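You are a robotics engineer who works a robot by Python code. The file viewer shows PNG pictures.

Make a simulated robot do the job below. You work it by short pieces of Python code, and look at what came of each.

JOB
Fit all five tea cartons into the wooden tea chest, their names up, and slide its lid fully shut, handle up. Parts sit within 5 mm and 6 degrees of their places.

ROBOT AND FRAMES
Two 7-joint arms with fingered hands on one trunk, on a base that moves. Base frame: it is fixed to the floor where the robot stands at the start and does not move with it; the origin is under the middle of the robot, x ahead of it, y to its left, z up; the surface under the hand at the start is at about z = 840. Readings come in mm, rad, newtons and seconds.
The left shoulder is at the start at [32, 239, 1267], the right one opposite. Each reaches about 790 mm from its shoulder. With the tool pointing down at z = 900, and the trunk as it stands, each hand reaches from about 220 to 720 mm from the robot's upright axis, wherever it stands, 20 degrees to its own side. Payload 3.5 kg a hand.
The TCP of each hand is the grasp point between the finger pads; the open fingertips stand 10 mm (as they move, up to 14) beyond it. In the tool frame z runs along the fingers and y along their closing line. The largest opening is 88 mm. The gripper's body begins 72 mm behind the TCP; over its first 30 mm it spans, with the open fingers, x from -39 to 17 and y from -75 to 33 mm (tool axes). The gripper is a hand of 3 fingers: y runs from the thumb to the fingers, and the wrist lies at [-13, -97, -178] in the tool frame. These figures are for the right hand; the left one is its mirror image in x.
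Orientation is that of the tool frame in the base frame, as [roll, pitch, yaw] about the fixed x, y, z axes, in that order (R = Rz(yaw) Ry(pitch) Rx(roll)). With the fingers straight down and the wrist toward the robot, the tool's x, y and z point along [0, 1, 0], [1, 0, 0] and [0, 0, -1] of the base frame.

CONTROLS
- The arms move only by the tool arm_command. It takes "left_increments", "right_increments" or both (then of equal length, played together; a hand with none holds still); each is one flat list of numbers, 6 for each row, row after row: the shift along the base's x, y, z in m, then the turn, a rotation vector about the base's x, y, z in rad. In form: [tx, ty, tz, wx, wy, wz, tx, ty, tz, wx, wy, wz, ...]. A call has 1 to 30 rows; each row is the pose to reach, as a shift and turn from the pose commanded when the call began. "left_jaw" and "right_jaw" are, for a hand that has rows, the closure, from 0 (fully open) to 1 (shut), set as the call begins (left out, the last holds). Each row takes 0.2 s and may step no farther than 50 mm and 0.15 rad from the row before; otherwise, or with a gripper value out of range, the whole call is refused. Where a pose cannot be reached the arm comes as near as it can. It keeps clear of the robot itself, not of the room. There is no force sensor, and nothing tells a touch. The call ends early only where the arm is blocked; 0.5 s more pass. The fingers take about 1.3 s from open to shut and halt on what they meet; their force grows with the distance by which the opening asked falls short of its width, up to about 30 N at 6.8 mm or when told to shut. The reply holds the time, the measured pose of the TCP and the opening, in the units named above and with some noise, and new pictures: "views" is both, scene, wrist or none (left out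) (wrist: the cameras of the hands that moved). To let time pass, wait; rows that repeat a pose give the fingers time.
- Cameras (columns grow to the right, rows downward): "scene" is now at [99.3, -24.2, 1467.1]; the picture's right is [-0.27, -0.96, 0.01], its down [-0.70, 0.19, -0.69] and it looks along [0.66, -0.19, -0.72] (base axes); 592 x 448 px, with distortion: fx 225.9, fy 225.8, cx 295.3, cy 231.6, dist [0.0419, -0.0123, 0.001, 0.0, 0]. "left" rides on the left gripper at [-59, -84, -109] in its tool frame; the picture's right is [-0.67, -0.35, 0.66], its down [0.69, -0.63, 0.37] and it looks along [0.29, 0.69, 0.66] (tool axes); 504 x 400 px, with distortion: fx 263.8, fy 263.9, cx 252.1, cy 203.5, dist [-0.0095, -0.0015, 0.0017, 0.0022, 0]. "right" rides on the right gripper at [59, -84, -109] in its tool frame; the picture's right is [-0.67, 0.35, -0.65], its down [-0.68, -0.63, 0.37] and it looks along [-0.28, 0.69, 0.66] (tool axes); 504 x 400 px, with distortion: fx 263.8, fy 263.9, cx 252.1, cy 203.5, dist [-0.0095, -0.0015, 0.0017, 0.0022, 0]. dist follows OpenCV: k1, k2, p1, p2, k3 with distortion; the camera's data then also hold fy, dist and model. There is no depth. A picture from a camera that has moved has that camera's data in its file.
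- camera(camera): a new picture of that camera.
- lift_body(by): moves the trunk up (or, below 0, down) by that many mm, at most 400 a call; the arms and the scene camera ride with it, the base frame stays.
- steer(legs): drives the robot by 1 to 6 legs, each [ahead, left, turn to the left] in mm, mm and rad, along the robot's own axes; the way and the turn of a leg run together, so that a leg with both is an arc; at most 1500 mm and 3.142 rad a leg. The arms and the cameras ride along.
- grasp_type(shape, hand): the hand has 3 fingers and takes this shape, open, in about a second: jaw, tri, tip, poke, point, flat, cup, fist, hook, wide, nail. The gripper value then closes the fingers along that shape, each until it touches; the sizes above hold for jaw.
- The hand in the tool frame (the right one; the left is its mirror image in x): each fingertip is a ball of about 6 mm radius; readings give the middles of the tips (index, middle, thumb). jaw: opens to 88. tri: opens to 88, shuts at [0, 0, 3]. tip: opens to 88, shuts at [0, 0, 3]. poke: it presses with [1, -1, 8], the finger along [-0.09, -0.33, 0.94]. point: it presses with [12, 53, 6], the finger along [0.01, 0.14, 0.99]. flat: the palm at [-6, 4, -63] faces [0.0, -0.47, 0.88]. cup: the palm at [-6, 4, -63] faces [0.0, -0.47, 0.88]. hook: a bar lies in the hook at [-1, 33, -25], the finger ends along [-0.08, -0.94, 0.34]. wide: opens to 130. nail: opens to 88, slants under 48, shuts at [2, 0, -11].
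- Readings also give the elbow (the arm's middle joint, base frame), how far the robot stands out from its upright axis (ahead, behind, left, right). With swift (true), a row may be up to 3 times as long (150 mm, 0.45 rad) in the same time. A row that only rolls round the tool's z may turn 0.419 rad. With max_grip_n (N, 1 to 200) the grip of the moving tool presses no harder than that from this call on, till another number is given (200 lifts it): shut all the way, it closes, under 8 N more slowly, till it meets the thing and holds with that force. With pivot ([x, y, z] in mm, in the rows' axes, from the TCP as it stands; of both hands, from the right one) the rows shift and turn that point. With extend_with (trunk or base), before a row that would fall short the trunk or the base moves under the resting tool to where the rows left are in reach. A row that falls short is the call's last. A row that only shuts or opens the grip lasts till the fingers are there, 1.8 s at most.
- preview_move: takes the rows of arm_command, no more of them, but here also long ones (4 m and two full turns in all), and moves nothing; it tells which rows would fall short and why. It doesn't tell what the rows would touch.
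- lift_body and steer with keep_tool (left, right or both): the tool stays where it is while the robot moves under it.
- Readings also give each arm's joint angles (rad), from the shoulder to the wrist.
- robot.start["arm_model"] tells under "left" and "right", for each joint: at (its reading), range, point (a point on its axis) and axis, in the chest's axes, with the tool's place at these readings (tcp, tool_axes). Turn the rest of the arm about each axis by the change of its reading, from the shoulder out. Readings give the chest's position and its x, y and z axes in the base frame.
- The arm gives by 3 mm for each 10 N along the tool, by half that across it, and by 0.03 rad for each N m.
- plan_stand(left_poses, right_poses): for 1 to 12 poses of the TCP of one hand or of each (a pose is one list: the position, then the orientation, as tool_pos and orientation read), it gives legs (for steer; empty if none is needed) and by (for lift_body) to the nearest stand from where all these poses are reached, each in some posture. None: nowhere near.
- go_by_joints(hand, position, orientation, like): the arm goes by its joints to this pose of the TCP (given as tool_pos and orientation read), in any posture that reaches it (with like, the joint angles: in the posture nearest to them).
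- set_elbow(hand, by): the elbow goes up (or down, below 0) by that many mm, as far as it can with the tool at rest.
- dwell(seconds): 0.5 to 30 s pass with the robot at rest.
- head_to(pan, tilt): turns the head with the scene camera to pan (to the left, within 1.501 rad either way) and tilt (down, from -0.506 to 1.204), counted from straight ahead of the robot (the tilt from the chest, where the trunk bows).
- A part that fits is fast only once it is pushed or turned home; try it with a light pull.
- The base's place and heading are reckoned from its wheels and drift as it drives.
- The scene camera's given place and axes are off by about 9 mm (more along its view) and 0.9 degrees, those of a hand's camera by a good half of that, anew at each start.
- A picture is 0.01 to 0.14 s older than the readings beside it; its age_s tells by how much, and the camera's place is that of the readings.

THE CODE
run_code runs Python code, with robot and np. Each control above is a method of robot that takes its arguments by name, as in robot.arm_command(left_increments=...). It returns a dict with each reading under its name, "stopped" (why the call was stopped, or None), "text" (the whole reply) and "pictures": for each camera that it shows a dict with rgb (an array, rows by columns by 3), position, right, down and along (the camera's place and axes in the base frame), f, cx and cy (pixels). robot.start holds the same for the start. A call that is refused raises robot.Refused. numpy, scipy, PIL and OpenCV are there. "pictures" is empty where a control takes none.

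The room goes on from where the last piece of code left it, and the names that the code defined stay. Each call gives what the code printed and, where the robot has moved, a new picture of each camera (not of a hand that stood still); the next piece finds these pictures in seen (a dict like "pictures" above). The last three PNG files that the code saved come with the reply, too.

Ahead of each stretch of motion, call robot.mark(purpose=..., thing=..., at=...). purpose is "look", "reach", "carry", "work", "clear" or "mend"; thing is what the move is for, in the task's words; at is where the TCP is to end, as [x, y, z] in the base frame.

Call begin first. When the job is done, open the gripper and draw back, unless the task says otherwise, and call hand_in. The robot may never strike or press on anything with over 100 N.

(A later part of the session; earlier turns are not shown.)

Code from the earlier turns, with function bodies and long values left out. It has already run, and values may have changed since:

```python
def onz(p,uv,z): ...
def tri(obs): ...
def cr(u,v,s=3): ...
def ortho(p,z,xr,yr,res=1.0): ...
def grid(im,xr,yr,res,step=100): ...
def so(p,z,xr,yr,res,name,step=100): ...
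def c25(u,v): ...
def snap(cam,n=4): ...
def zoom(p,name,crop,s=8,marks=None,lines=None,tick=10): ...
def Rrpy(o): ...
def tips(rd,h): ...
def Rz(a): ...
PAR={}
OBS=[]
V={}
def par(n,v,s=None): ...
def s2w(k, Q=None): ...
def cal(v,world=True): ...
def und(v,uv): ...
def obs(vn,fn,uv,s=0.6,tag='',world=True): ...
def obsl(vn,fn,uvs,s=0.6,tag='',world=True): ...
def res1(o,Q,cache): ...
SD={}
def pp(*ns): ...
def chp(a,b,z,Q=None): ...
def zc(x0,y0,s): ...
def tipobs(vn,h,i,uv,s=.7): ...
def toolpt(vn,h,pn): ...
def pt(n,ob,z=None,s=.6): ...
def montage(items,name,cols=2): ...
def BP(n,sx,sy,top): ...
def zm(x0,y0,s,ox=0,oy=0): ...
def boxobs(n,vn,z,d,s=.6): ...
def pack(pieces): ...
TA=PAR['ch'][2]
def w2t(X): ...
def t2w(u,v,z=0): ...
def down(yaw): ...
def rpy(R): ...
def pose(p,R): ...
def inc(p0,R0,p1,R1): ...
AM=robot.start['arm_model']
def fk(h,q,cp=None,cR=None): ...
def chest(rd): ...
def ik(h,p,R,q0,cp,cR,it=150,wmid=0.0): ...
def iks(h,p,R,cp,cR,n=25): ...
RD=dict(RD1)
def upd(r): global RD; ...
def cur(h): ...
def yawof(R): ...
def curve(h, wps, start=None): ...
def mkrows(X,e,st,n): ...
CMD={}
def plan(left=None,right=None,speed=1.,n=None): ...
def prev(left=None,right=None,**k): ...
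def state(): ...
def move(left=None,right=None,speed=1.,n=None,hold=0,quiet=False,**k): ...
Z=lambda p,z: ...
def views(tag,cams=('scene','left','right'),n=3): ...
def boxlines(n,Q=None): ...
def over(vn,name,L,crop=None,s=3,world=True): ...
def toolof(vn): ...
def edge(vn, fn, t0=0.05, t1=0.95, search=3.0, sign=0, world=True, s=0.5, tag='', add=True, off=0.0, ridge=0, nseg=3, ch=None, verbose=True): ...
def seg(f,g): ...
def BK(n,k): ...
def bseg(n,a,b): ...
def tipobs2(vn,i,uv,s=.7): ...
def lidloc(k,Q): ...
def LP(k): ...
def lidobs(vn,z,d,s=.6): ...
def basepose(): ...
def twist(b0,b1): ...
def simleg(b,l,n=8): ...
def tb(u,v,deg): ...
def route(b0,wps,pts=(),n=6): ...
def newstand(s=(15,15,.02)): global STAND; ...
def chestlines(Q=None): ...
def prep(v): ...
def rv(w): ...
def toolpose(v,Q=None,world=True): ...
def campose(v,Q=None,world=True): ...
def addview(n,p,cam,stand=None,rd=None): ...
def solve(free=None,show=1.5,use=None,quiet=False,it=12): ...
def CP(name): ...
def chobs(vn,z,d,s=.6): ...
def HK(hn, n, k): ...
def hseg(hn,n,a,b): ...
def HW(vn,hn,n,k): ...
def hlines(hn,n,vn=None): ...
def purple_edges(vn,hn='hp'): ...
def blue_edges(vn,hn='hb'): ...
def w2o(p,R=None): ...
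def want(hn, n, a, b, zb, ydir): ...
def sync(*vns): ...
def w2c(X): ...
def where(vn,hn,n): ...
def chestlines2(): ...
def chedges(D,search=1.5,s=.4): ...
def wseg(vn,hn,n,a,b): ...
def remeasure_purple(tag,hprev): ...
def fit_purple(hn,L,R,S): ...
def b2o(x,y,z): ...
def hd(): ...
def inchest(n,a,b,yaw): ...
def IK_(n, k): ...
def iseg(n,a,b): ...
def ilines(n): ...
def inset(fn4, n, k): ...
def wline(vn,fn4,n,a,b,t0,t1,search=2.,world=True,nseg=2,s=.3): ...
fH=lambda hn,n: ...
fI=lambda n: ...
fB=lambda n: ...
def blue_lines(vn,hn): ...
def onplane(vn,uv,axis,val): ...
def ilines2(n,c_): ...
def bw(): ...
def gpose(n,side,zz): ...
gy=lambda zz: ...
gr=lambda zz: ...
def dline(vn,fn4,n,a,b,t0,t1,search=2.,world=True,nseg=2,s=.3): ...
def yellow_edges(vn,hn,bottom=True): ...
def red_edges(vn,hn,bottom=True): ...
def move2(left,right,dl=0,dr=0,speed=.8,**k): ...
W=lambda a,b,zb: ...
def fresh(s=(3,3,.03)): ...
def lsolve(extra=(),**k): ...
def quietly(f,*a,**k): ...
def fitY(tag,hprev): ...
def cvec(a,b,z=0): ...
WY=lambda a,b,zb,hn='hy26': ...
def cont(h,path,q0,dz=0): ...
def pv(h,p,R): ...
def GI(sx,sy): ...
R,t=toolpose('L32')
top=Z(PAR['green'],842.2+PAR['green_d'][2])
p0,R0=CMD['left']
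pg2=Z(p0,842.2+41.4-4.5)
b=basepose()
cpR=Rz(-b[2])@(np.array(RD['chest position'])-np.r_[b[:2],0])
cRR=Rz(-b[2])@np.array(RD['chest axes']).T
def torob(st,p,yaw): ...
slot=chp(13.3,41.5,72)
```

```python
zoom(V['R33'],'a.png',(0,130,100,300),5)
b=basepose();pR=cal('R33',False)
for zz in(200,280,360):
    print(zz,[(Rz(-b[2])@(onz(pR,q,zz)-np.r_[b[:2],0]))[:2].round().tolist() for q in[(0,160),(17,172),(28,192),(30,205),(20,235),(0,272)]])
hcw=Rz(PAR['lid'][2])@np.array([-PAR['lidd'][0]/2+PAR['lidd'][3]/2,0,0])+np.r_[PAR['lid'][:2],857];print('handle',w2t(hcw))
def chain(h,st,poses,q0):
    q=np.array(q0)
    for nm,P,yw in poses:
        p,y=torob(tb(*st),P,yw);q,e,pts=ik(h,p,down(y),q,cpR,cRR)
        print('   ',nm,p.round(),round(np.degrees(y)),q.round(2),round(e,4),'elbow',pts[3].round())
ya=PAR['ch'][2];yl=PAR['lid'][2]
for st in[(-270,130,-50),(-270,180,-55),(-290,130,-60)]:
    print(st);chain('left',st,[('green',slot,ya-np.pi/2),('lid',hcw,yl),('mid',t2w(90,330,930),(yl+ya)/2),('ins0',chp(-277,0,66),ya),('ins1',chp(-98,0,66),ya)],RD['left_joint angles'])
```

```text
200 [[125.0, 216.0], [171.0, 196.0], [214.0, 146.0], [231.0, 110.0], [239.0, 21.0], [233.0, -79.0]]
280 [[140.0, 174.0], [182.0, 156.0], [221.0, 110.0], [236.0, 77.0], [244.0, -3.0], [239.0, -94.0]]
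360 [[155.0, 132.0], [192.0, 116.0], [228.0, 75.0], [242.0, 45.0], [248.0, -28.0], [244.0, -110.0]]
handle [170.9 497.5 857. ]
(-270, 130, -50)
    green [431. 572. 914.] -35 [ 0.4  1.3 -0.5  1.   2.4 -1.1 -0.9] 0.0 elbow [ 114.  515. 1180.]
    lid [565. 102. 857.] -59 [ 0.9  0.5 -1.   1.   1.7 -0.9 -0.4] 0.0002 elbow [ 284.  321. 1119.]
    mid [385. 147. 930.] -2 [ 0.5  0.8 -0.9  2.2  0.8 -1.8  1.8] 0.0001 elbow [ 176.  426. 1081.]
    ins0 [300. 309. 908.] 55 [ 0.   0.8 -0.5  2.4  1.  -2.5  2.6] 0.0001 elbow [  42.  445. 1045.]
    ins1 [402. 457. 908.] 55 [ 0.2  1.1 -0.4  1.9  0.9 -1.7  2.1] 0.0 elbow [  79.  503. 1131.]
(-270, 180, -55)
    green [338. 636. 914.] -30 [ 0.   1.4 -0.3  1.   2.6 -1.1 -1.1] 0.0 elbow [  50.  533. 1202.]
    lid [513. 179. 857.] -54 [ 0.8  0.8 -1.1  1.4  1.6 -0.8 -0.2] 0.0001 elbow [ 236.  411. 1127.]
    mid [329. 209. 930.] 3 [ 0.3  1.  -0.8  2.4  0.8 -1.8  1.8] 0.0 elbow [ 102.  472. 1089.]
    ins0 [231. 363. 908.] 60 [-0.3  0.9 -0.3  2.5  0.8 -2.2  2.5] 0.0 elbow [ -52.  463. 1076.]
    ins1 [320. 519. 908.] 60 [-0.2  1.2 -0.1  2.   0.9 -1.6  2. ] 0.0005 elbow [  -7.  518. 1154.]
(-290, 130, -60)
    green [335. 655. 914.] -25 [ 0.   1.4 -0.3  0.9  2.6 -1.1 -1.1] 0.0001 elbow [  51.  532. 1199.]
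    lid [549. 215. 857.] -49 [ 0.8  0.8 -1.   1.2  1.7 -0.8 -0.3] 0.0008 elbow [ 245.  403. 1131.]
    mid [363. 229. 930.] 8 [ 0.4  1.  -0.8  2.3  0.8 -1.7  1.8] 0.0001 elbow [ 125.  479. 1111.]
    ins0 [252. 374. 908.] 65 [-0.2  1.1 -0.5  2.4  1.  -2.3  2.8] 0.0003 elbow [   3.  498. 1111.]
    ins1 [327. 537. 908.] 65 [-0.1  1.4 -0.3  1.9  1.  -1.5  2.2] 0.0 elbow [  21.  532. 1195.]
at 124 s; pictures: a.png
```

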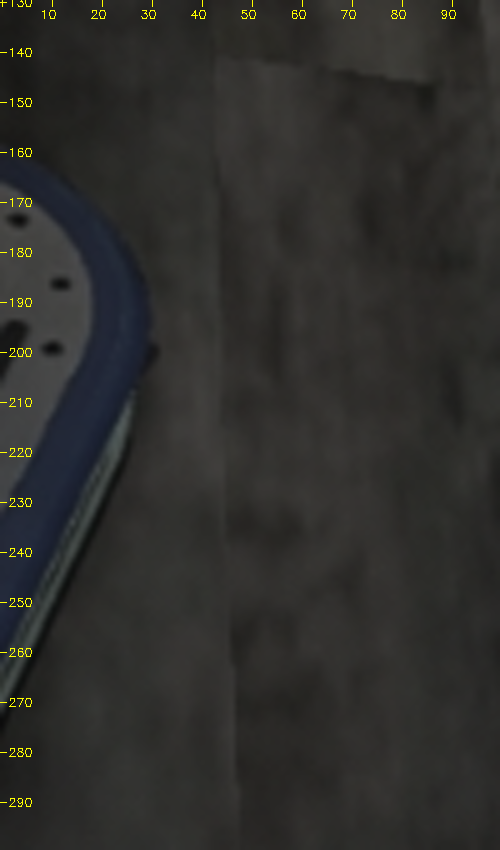

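```python
for st in[(-262,150,-42),(-262,170,-38),(-262,200,-40)]:
    print(st);chain('left',st,[('green',slot,ya-np.pi/2),('lid',hcw,yl),('mid',t2w(90,330,930),(yl+ya)/2),('ins0',chp(-277,0,66),ya),('ins1',chp(-98,0,66),ya)],RD['left_joint angles'])
p0,R0=CMD['left']
wl=[(Z(p0,930),R0),(b2o(395,150,1025),hd()-np.radians(52))]
prev(left=wl,speed=.7)
robot.mark(purpose='carry',thing='mate tea carton',at=[float(x) for x in wl[-1][0]])
move(left=wl,speed=.7)
views('34',('left',))
par('hg34',[0,-1.5,-4,0,0,0],[4,4,4,.1,.1,.1])
over('L34','a.png',hlines('hg34','green','L34'),(150,110,450,400),3.5)
```

```text
(-262, 150, -42)
    green [487. 516. 914.] -43 [ 0.6  1.1 -0.6  0.9  2.3 -1.2 -0.9] 0.0003 elbow [ 166.  489. 1168.]
    lid [554.  31. 857.] -67 [ 1.   0.3 -1.   0.9  1.7 -0.9 -0.5] 0.0004 elbow [ 295.  271. 1118.]
    mid [382. 102. 930.] -10 [ 0.6  0.7 -1.   2.2  0.8 -1.8  1.7] 0.0001 elbow [ 195.  400. 1073.]
    ins0 [321. 274. 908.] 47 [ 0.1  0.7 -0.6  2.3  0.9 -2.4  2.5] 0.0 elbow [  66.  428. 1034.]
    ins1 [442. 406. 908.] 47 [ 0.3  1.  -0.5  1.9  0.9 -1.8  2. ] 0.0005 elbow [ 118.  482. 1112.]
(-262, 170, -38)
    green [509. 496. 914.] -47 [ 0.7  1.1 -0.6  0.8  2.3 -1.3 -1. ] 0.0007 elbow [ 194.  471. 1165.]
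    lid [543.   8. 857.] -71 [ 1.   0.3 -1.   0.9  1.7 -0.9 -0.5] 0.0004 elbow [ 295.  259. 1117.]
    mid [376.  91. 930.] -14 [ 0.6  0.7 -1.   2.2  0.8 -1.8  1.6] 0.0 elbow [ 198.  398. 1073.]
    ins0 [327. 267. 908.] 43 [ 0.1  0.8 -0.6  2.3  0.9 -2.4  2.4] 0.0 elbow [  74.  433. 1039.]
    ins1 [457. 390. 908.] 43 [ 0.4  1.  -0.6  1.8  0.9 -1.7  1.9] 0.0003 elbow [ 131.  476. 1111.]
(-262, 200, -40)
    green [472. 537. 914.] -45 [ 0.6  1.1 -0.6  0.8  2.4 -1.3 -1. ] 0.0001 elbow [ 165.  490. 1169.]
    lid [523.  50. 857.] -69 [ 0.9  0.5 -1.1  1.1  1.7 -0.9 -0.4] 0.0003 elbow [ 281.  315. 1112.]
    mid [353. 127. 930.] -12 [ 0.5  0.8 -0.9  2.3  0.8 -1.8  1.6] 0.0009 elbow [ 162.  426. 1071.]
    ins0 [298. 301. 908.] 45 [-0.   0.9 -0.6  2.4  0.8 -2.3  2.4] 0.0 elbow [  34.  457. 1056.]
    ins1 [424. 428. 908.] 45 [ 0.2  1.1 -0.5  1.9  0.9 -1.6  1.9] 0.0001 elbow [  92.  496. 1122.]
7 rows; every row is in reach
left fingertips at the last pose, as now bent (base frame): [[808.0, -837.0, 1022.0], [809.0, -823.0, 1022.0], [748.0, -833.0, 1022.0]]
left err [ 1.1  0.3 -0.5] [0.007 0.007 0.003]
["left joints allow a turn about the tool's z of: [4.712, -1.396]"]
left [ 780.3 -832.3 1024.5] yaw 0.014 tilt [0.007 0.007 0.   ] w 42.3 q [0.733, 1.107, -0.771, 2.213, 1.471, -1.257, 0.606] el [399.4, -792.9, 1179.0]
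right [ 1049.2 -1059.6   984. ] yaw 2.016 tilt [-0.007  0.01  -0.   ] w 62.1 q [0.421, 1.108, -0.527, 2.129, 1.672, -1.237, 0.07] el [1134.5, -1430.2, 1142.4]
t 125.8 base [658.8, -1237.6, 0.919] chest [648.5, -1250.4, 1265.9] [0.6066, 0.7941, -0.0376] trunk [-340.0, 114.0] out [443.0, 250.0, 547.0, 570.0]
at 126 s; pictures: scene, left, a.png
```

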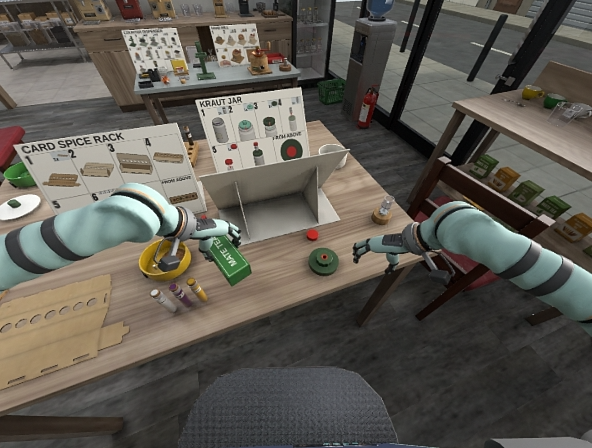

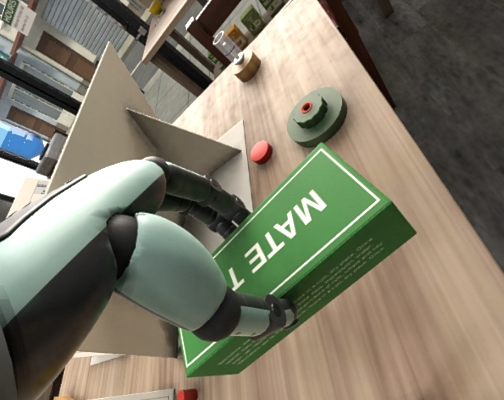

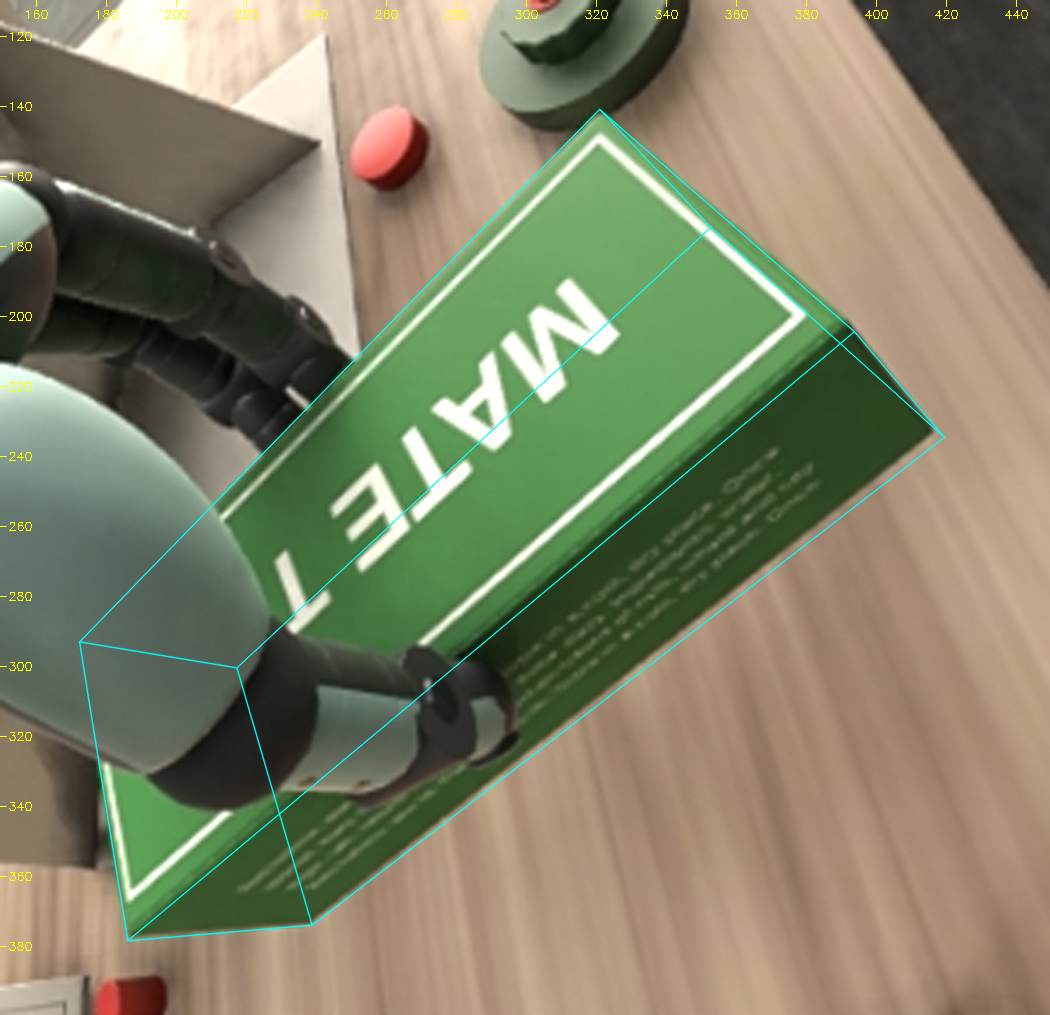

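```python
def pvchain(h,st,poses):
    p0,R0=cur(h);rows=[]
    for nm,P,yw in poses:
        p,y=torob(tb(*st),P,yw);rows+=inc(p0,R0,b2o(*p),down(hd()+y))
    return robot.preview_move(**{h+'_increments':[float(x) for x in rows]})['text']
for st in[(-265,160,-42),(-265,200,-40),(-265,130,-50)]:
    print(st,pvchain('left',st,[('h',Z(slot,960),ya-np.pi/2),('green',slot,ya-np.pi/2),('h',Z(slot,960),ya-np.pi/2),('h',Z(hcw,930),yl),('lid',hcw,yl),('h',Z(hcw,930),yl),('mid',t2w(90,330,930),(yl+ya)/2),('ins0',chp(-277,0,66),ya),('i',chp(-190,0,66),ya),('ins1',chp(-98,0,66),ya)]))
print(np.round(AM['left']['axis'],2).tolist(),np.round(AM['left']['point']).tolist(),AM['left']['at'])
```

```text
(-265, 160, -42) every row is in reach
left fingertips at the last pose, as now bent (base frame): [[592.0, -609.0, 906.0], [578.0, -611.0, 906.0], [599.0, -669.0, 905.0]]
(-265, 200, -40) every row is in reach
left fingertips at the last pose, as now bent (base frame): [[574.0, -609.0, 906.0], [560.0, -611.0, 906.0], [579.0, -669.0, 905.0]]
(-265, 130, -50) every row is in reach
left fingertips at the last pose, as now bent (base frame): [[534.0, -618.0, 906.0], [521.0, -622.0, 906.0], [549.0, -676.0, 905.0]]
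[[0.0, -0.96, -0.3], [0.84, -0.16, 0.52], [-0.54, -0.07, 0.84], [0.05, -1.0, -0.05], [-0.44, 0.03, -0.9], [-0.93, -0.36, -0.11], [-0.63, -0.0, 0.77]] [[37.0, 173.0, 1.0], [48.0, 239.0, 4.0], [97.0, 246.0, -72.0], [234.0, 261.0, -234.0], [300.0, 261.0, -164.0], [386.0, 255.0, 10.0], [421.0, 255.0, -33.0]] [0.57404, 0.11886, 0.17314, 2.11621, 1.19206, -2.65814, 1.14214]
at 126 s; pictures: scene
```

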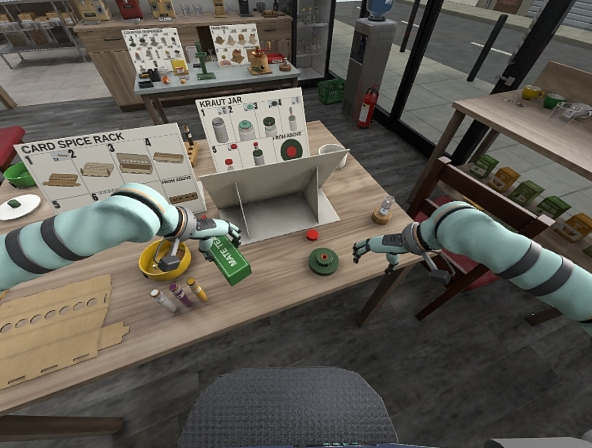

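```python
pS=cal('S31')
for vn,qs in{'S31':[(5,408),(100,372),(200,336),(300,299),(400,262),(431,248),(322,121)],'L31':[(270,31),(365,131),(500,268)],'R31':[(122,10),(150,200),(178,390)]}.items():
    print(vn,[w2t(onz(cal(vn),q,842.2))[:2].round().tolist() for q in qs])
over('S31','a.png',[np.array([t2w(0,988,842),t2w(1442,988,842),t2w(1442,0,842),t2w(0,0,842)])],s=2)
print(w2t(np.r_[bw()[:2],0]),np.degrees(bw()[2]-TA))
```

```text
S31 [[287.0, 974.0], [461.0, 970.0], [678.0, 972.0], [950.0, 970.0], [1294.0, 964.0], [1424.0, 953.0], [1453.0, 18.0]]
L31 [[1440.0, 969.0], [1018.0, 976.0], [822.0, 982.0]]
R31 [[748.0, 985.0], [1030.0, 984.0], [1207.0, 986.0]]
[ 805.5 1293.2    0. ] 70.91796805310912
at 126 s; pictures: a.png
```

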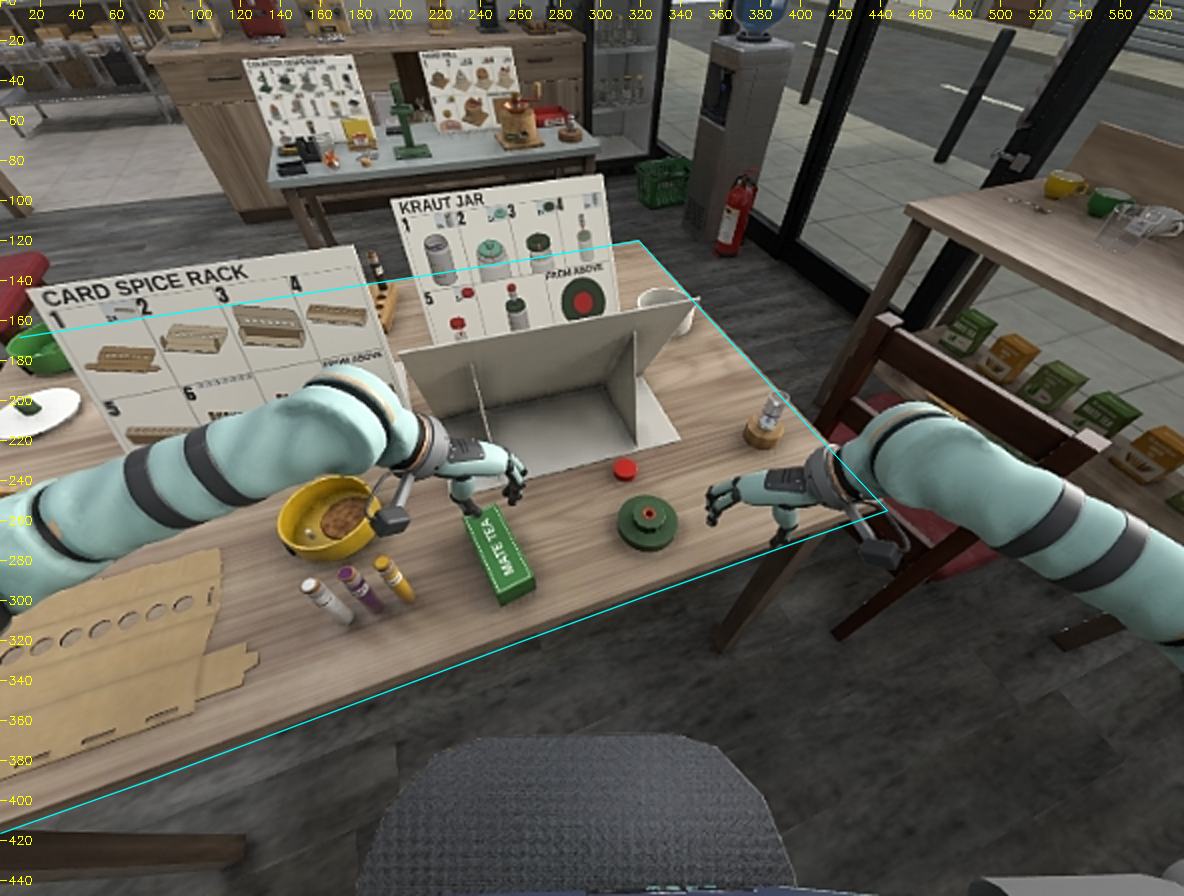

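```python
legs=route(bw(),[tb(60,1325,80),tb(-335,930,5),tb(-278,175,-43)],[(395,150),(390,-200),(0,550),(0,-571)],4)
robot.mark(purpose='carry',thing='mate tea carton',at=[float(x) for x in w2o(slot)])
r=upd(robot.steer(legs=legs));print(r['text'].split('\n')[-3:],r['stopped']);CMD.clear();newstand((25,25,.03))
r=upd(robot.head_to(pan=.45,tilt=.8));state()
views('35')
over('S35','a.png',chestlines2()+[np.array([t2w(0,988,842),t2w(1442,988,842),t2w(1442,0,842),t2w(0,0,842),t2w(0,988,842)])],s=2)
```

```text
u   619 v  1290 h   73  clear  315 [[589.0, 869.0], [923.0, 975.0], [92.0, 1131.0], [1165.0, 1455.0]]
  u   432 v  1294 h   75  clear  319 [[386.0, 874.0], [724.0, 967.0], [-100.0, 1156.0], [985.0, 1438.0]]
  u   246 v  1306 h   78  clear  331 [[183.0, 888.0], [524.0, 967.0], [-292.0, 1189.0], [804.0, 1427.0]]
  u    60 v  1325 h   80  clear  350 [[-19.0, 910.0], [325.0, 976.0], [-482.0, 1229.0], [622.0, 1424.0]]
  u   -83 v  1282 h   61  clear  318 [[-25.0, 863.0], [280.0, 1036.0], [-565.0, 1017.0], [418.0, 1556.0]]
  u  -205 v  1195 h   42  clear  300 [[-15.0, 817.0], [218.0, 1079.0], [-576.0, 789.0], [181.0, 1616.0]]
  u  -292 v  1073 h   24  clear  308 [[10.0, 777.0], [146.0, 1099.0], [-513.0, 570.0], [-62.0, 1596.0]]
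  u  -335 v   930 h    5  clear  335 [[45.0, 746.0], [71.0, 1095.0], [-383.0, 382.0], [-285.0, 1499.0]]
  u  -381 v   741 h   -7  clear  381 [[29.0, 640.0], [-18.0, 987.0], [-314.0, 195.0], [-451.0, 1308.0]]
  u  -387 v   546 h  -19  clear  387 [[36.0, 533.0], [-83.0, 863.0], [-208.0, 26.0], [-573.0, 1086.0]]
  u  -352 v   355 h  -31  clear  352 [[64.0, 430.0], [-121.0, 727.0], [-69.0, -116.0], [-646.0, 844.0]]
  u  -278 v   175 h  -43  clear  278 [[113.0, 335.0], [-129.0, 587.0], [97.0, -227.0], [-667.0, 593.0]]
[[-218.174, 714.345, 0.159], [-26.197, 600.012, -1.309], [-197.639, 754.289, -0.838]]
['chest axes: [[0.457, -0.8886, -0.0381], [0.8893, 0.4573, 0.001], [0.0166, -0.0344, 0.9993]]', 'head pan, tilt: [0.002, 0.85]', 'cut short: leg 2, 3'] None
left [ 331.  -127.7 1025. ] yaw -2.001 tilt [0.007 0.007 0.   ] w 41.8 q [0.735, 1.107, -0.771, 2.215, 1.475, -1.257, 0.606] el [535.1, 198.8, 1180.0]
right [  10.6 -273.6  985.6] yaw 0.000 tilt [-0.005  0.008 -0.   ] w 62.1 q [0.421, 1.108, -0.527, 2.129, 1.672, -1.237, 0.07] el [-358.7, -195.1, 1142.9]
t 138.4 base [18.4, 151.9, -1.094] chest [10.5, 169.0, 1266.4] [0.4571, -0.8886, -0.0378] trunk [-341.0, 114.0] out [443.0, 261.0, 547.0, 570.0]
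at 138 s; pictures: scene, right, left, a.png
```

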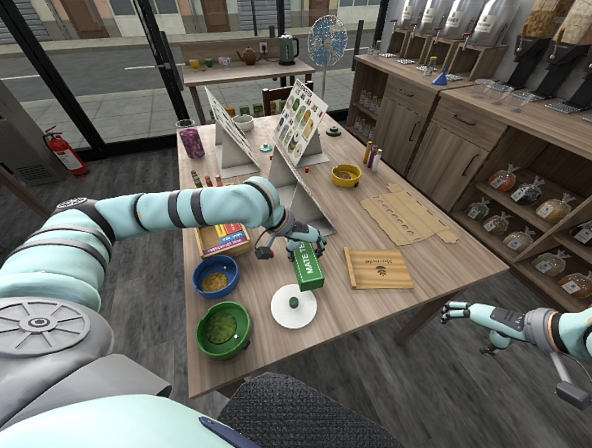

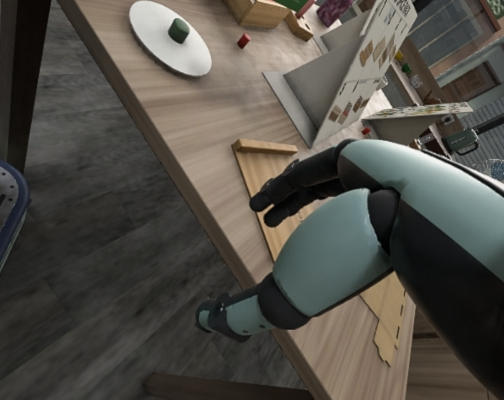

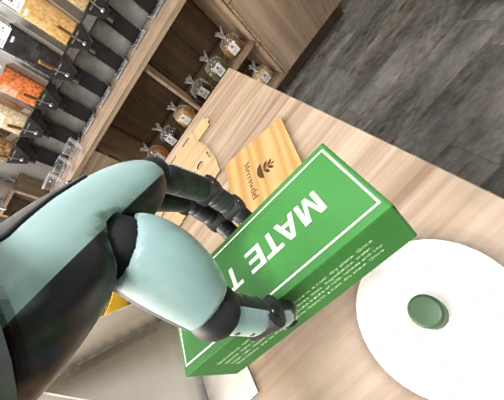

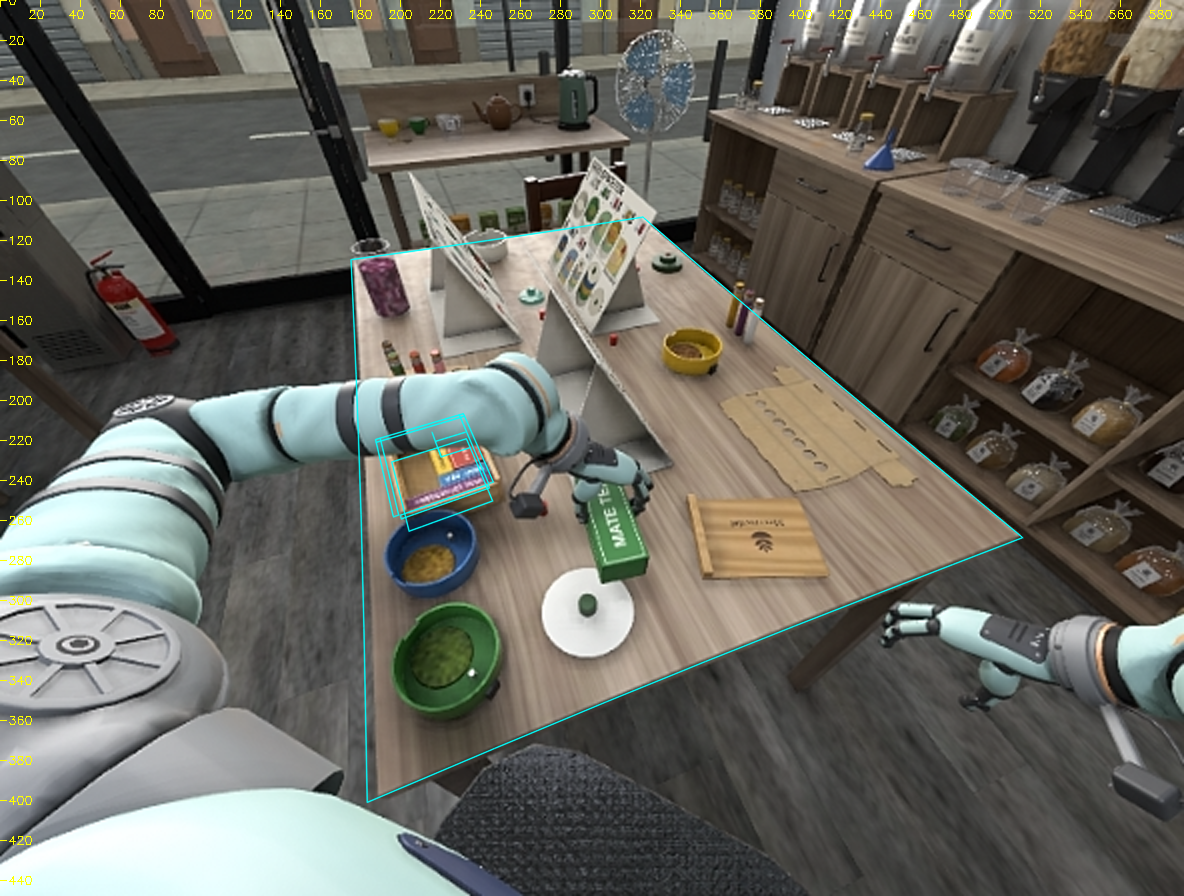

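```python
zoom(V['S35'],'a.png',(185,210,260,270),14)
zoom(V['S35'],'b.png',(335,238,425,298),12)
montage([('R35',(210,0,300,55),8),('R35',(222,128,312,188),8)],'c.png',cols=1)
print(PAR['chd'],PAR['lip'],PAR['st5'])
```

```text
[184.9 156.5  60.8   8.4   5.6  50.2   7.9] [ 7.8 55. ] [20.9 20.4 -0. ]
at 138 s; pictures: a.png, b.png, c.png
```

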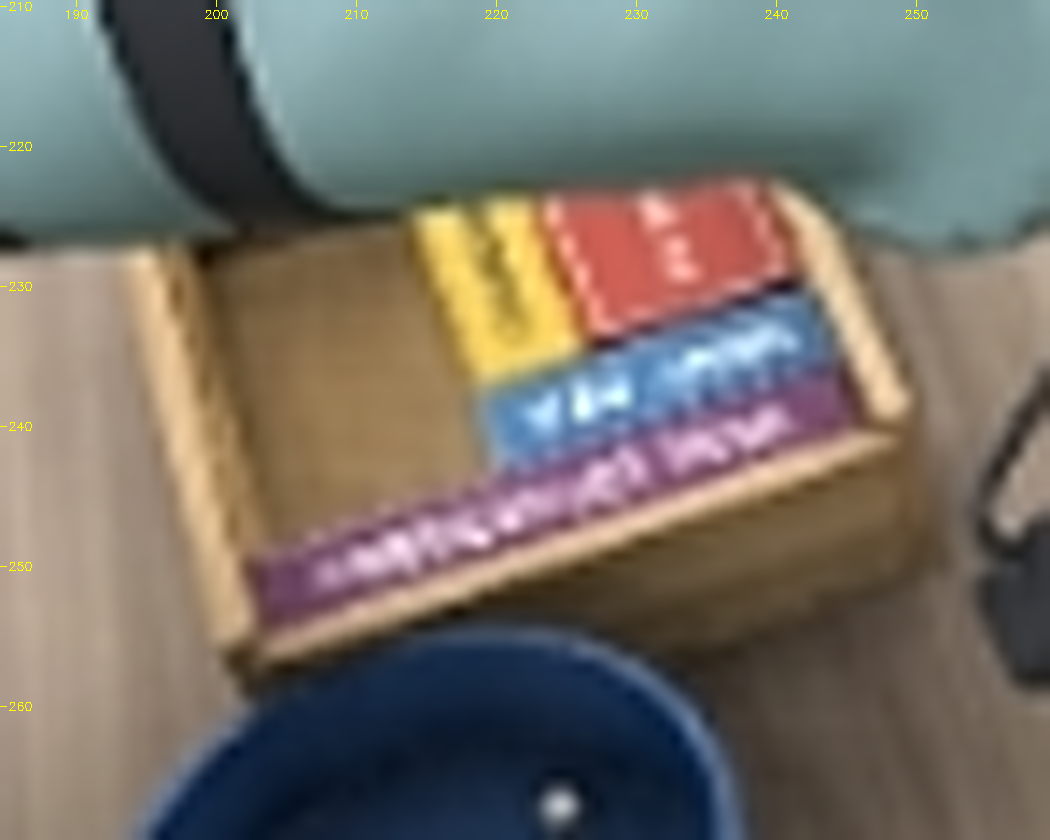

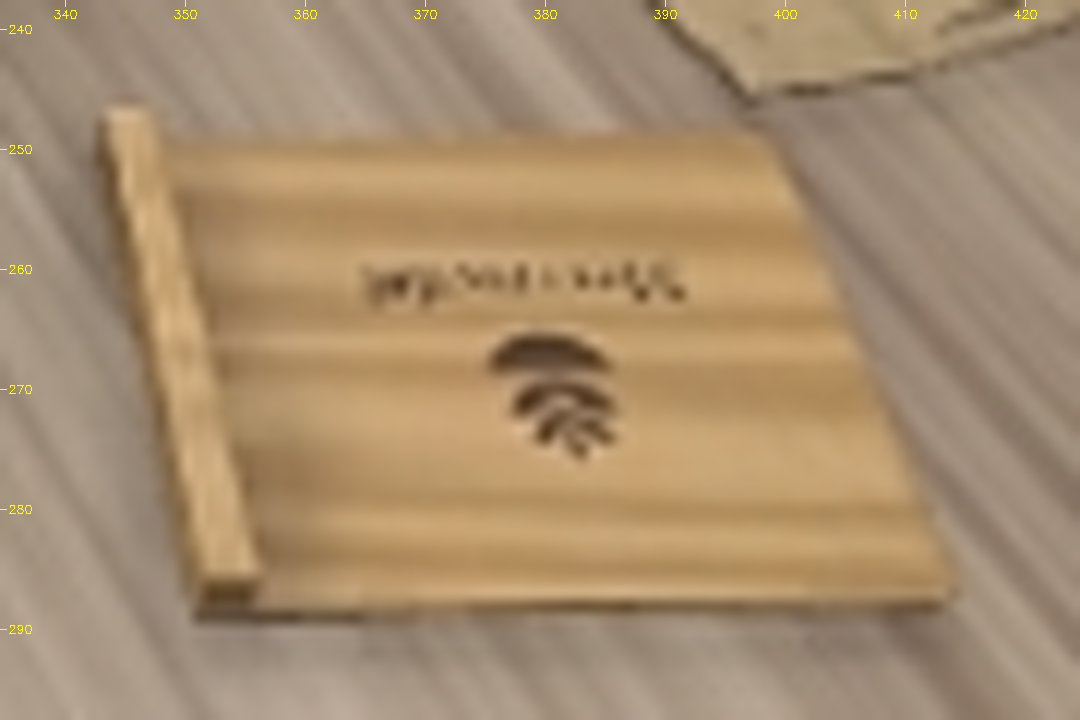

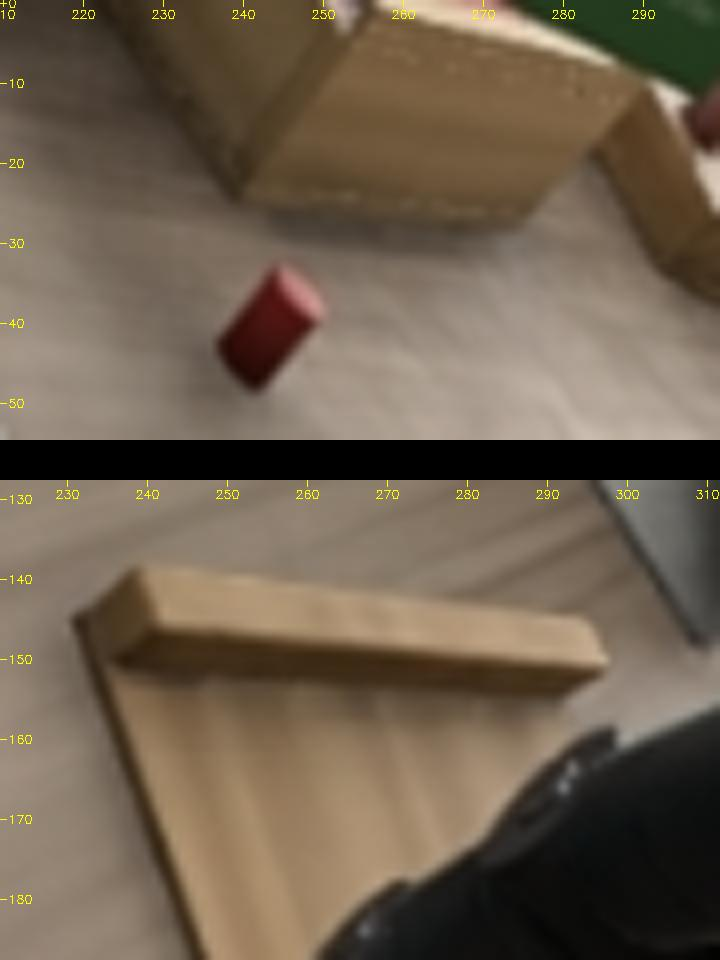

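```python
fresh((2,2,.01));par('lid',PAR['lid'],(8,8,.03))
chobs('S35',zm(185,210,14),dict(NLt=(221,653),NRt=(913,412),NRb=(930,572)),.7)
chobs('R35',zm(210,0,8),dict(NRb=(237,203),FRb=(523,223),FRt=(642,82),NRt=(377,10)),.6)
lidobs('S35',zm(335,238,12),dict(FLt=(770,130),FRt=(959,595),hNLt=(104,104),hFLt=(153,103),hNRt=(201,578),hFRt=(260,574),NRb=(195,621)),.5)
lidobs('R35',zm(222,128,8,0,480),dict(hNRt=(138,567),hFRt=(162,630),hFLt=(609,661),hNLt=(590,619),NRb=(73,622)),.5)
lsolve(['st5','lid'],show=1.)
chedges({'S35':[('NLt','FLt',.05,.55),('NRt','FRt',.05,.3),('lNL','lNR',.1,.9)],'R35':[('NRb','FRb',.1,.9),('NRt','FRt',.1,.9)]})
lsolve(['st5','lid'],show=1.)
for k in['st5','ch','lid']: print(k,np.round(PAR[k],3).tolist(),np.round(SD[k],3).tolist())
print('me',w2t(np.r_[bw()[:2],0]),np.degrees(bw()[2]-TA))
def heldfit(vn,hn,init):
    par(hn,PAR[init],[4,4,4,.1,.1,.1]);f4=lambda k:HK(hn,'green',k)
    for sr in(3.,1.5):
        OBS[:]=[o for o in OBS if not(o['v']==vn and not o['world'])]
        for a,b,t0,t1 in[('-+','--',.1,.9),('-+','++',.05,.5),('--','+-',.05,.55),('--','+-',.86,.97),('+-','++',.05,.3)]:
            wline(vn,f4,'green',a,b,t0,t1,sr,world=False)
        for a,b,t0,t1 in[('--b','+-b',.05,.5),('--b','+-b',.72,.97),('--t','--b',.1,.9),('+-t','+-b',.1,.9)]:
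            edge(vn,hseg(hn,'green',a,b),t0,t1,sr,world=False,tag=a+b,nseg=2,s=.4)
        solve(free=[hn],show=.8)
    print(hn,PAR[hn].round(3).tolist(),SD[hn].round(3).tolist())
PAR['green_i']=PAR['green_i'][::-1].copy();print(PAR['green_i'])
PAR['hg34']=np.array([0,-.7,-4,0,0,0.])
heldfit('L35','hg35','hg34')
over('L35','a.png',hlines('hg35','green','L35'),(150,110,450,400),3.5)
over('S35','b.png',chestlines2(),(185,200,260,270),12)
```

```text
res S35 NRb [ 1.3 -0.3]
  res R35 FRt [ 1.4 -1.1]
cost 22.4 prior 1.7 n 38 it 3
   S35 NLtFLt [0.0, -0.1] [32, 38]
   S35 NRtFRt [0.0, 0.1] [71, 64]
   S35 lNLlNR [-0.2, -0.2] [90, 85]
   R35 NRbFRb [-0.7, -0.6] [6, 8]
   R35 NRtFRt [0.1] [65]
  res S35 NRb [ 1.2 -0.4]
  res R35 FRt [ 1.3 -1.5]
cost 26.0 prior 1.4 n 47 it 2
st5 [21.465, 34.357, -0.028] [3.252, 5.517, 0.009]
ch [686.741, -18.746, -0.248] [1.941, 1.949, 0.008]
lid [258.477, -339.918, -2.243] [3.363, 3.829, 0.009]
me [-242.3  161.     0. ] -44.50581601349043
[2.6 4.3]
   L35 greenW-+-- [] []
   L35 greenW-+++ [] []
   L35 greenW--+- [] []
   L35 greenW--+- [] []
   L35 greenW+-++ [] []
   L35 --b+-b [] []
   L35 --b+-b [] []
   L35 --t--b [] []
   L35 +-t+-b [] []
Traceback (most recent call last):
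  File "code78", line 23, in <module>
    heldfit('L35','hg35','hg34')
    ~~~~~~~^^^^^^^^^^^^^^^^^^^^^
  File "code78", line 19, in heldfit
    solve(free=[hn],show=.8)
    ~~~~~^^^^^^^^^^^^^^^^^^^
  File "code23", line 52, in solve
    N=i;ps=np.concatenate([PRI[n][1] for n in names]);pm=np.concatenate([PRI[n][0] for n in names])
           ~~~~~~~~~~~~~~^^^^^^^^^^^^^^^^^^^^^^^^^^^^
ValueError: need at least one array to concatenate
at 138 s; pictures: none, as the robot has not moved
```

```python
def heldfit(vn,hn,init,srs=(3.,1.5)):
    par(hn,PAR[init],[4,4,4,.1,.1,.1]);f4=lambda k:HK(hn,'green',k)
    for sr in srs:
        OBS[:]=[o for o in OBS if not(o['v']==vn and o['world']=='tool')]
        for a,b,t0,t1 in[('-+','--',.1,.9),('-+','++',.05,.5),('--','+-',.05,.55),('--','+-',.86,.97),('+-','++',.05,.3)]:
            wline(vn,f4,'green',a,b,t0,t1,sr,world='tool')
        for a,b,t0,t1 in[('--b','+-b',.05,.5),('--b','+-b',.72,.97),('--t','--b',.1,.9),('+-t','+-b',.1,.9)]:
            edge(vn,hseg(hn,'green',a,b),t0,t1,sr,world='tool',tag=a+b,nseg=2,s=.4)
        solve(free=[hn],show=.8)
    print(hn,PAR[hn].round(3).tolist(),SD[hn].round(3).tolist())
heldfit('L35','hg35','hg34')
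over('L35','a.png',hlines('hg35','green','L35'),(150,110,450,400),3.5)
over('S35','b.png',chestlines2(),(185,200,260,270),12)
```

```text
L35 greenW-+-- [2.0, 2.0] [52, 56]
   L35 greenW-+++ [-1.6, -1.1] [87, 123]
   L35 greenW--+- [0.6, 0.7] [64, 67]
   L35 greenW--+- [1.4, 1.5] [109, 108]
   L35 greenW+-++ [-1.1, -1.2] [102, 108]
   L35 --b+-b [-0.3, -0.2] [91, 28]
   L35 --b+-b [0.2, 0.3] [41, 48]
   L35 --t--b [0.7, 1.2] [65, 64]
   L35 +-t+-b [-0.1, 0.3] [32, 74]
  res L35 --t--b [-1.3 -1.2]
cost 17.1 prior 0.2 n 18 it 5
   L35 greenW-+-- [0.5, 0.5] [52, 56]
   L35 greenW-+++ [-0.2, -0.2] [93, 125]
   L35 greenW--+- [-0.8, -0.2] [65, 68]
   L35 greenW--+- [0.1, 0.1] [109, 108]
   L35 greenW+-++ [0.0, -0.2] [103, 109]
   L35 --b+-b [0.1, 0.0] [87, 28]
   L35 --b+-b [0.2, 0.2] [42, 51]
   L35 --t--b [-1.3, -1.2] [66, 65]
   L35 +-t+-b [0.1, -0.3] [30, 69]
  res L35 --t--b [-1.4 -1.3]
cost 18.6 prior 0.2 n 18 it 2
hg35 [0.585, -0.001, -3.045, 0.014, 0.016, -0.001] [0.099, 0.146, 0.226, 0.003, 0.004, 0.003]
at 138 s; pictures: a.png, b.png
```

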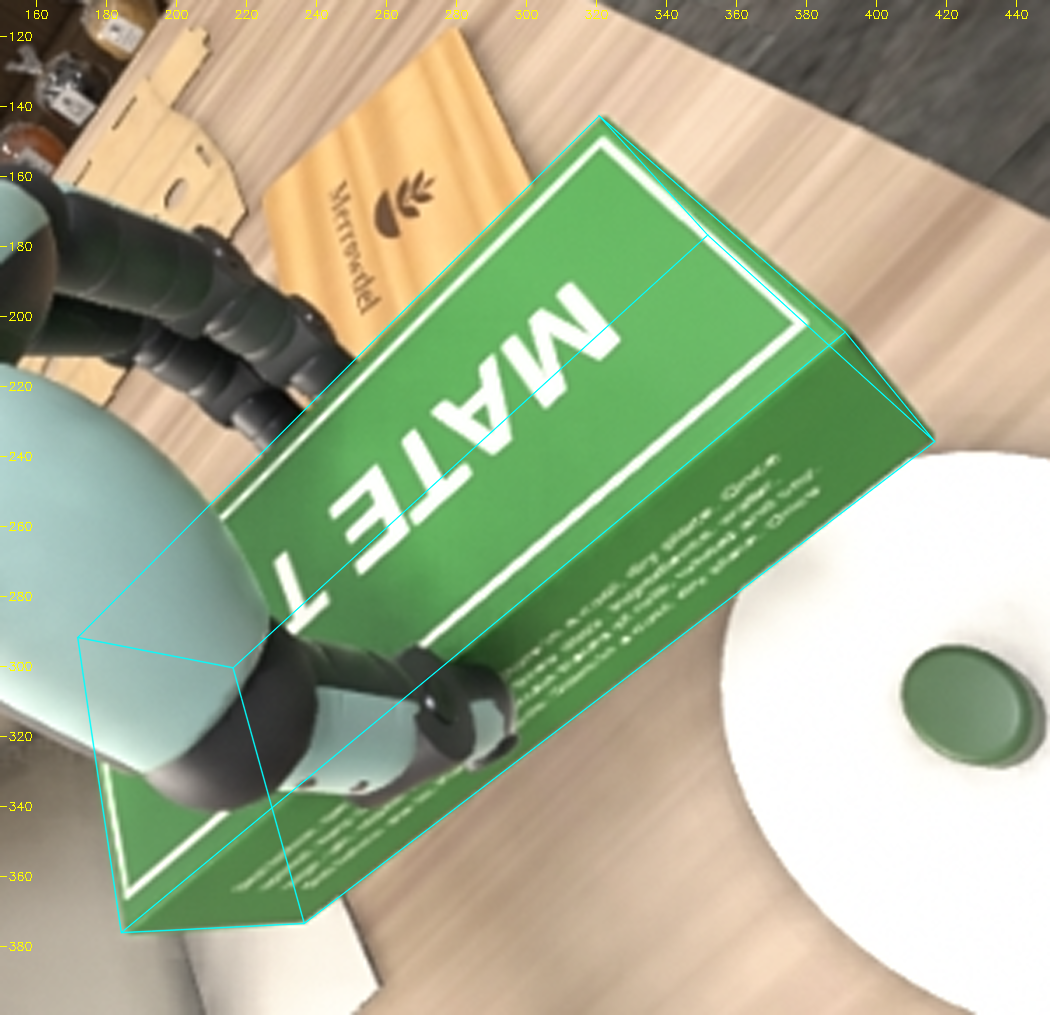

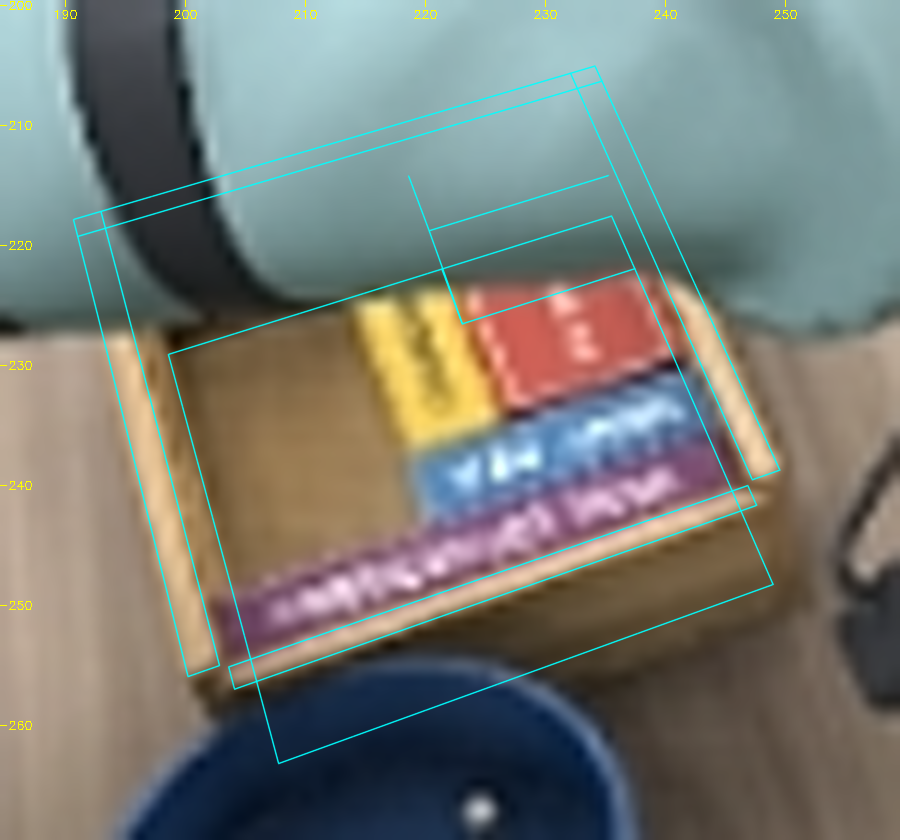

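```python
ph,Rh=want('hg35','green',13.3,41.5,72,-np.pi/2)
pm,Rm=want('hg35','green',-40,25,115,-np.pi/2)
wl=[(pm,Rm),(ph,Rh)]
prev(left=wl,speed=.75)
robot.mark(purpose='carry',thing='mate tea carton',at=[float(x) for x in ph])
move(left=wl,speed=.75)
views('36')
over('L36','a.png',chestlines2()+hlines('hg35','green','L36'),s=2.4)
zoom(V['L36'],'b.png',(0,0,504,400),2.4,tick=20)
```

```text
14 rows; every row is in reach
left fingertips at the last pose, as now bent (base frame): [[681.0, -25.0, 950.0], [694.0, -28.0, 950.0], [699.0, 32.0, 949.0]]
left err [ 1.4 -0.9  1.2] [-0.005 -0.003 -0.004]
["left joints allow a turn about the tool's z of: [0.873, -0.524]"]
left [693.6   1.8 953.5] yaw -1.796 tilt [-0.018 -0.012  0.   ] w 41.8 q [0.34, 1.312, -0.419, 1.168, 2.335, -1.196, -0.799] el [532.4, 298.2, 1192.6]
right [  11.9 -274.   984. ] yaw 0.000 tilt [-0.005  0.008 -0.   ] w 62.1 q [0.421, 1.108, -0.527, 2.129, 1.672, -1.239, 0.07] el [-358.7, -195.1, 1142.9]
t 142.3 base [18.4, 151.9, -1.094] chest [10.8, 169.4, 1267.3] [0.457, -0.8887, -0.0375] trunk [-341.0, 114.0] out [497.0, 261.0, 661.0, 569.0]
at 142 s; pictures: scene, left, a.png, b.png
```

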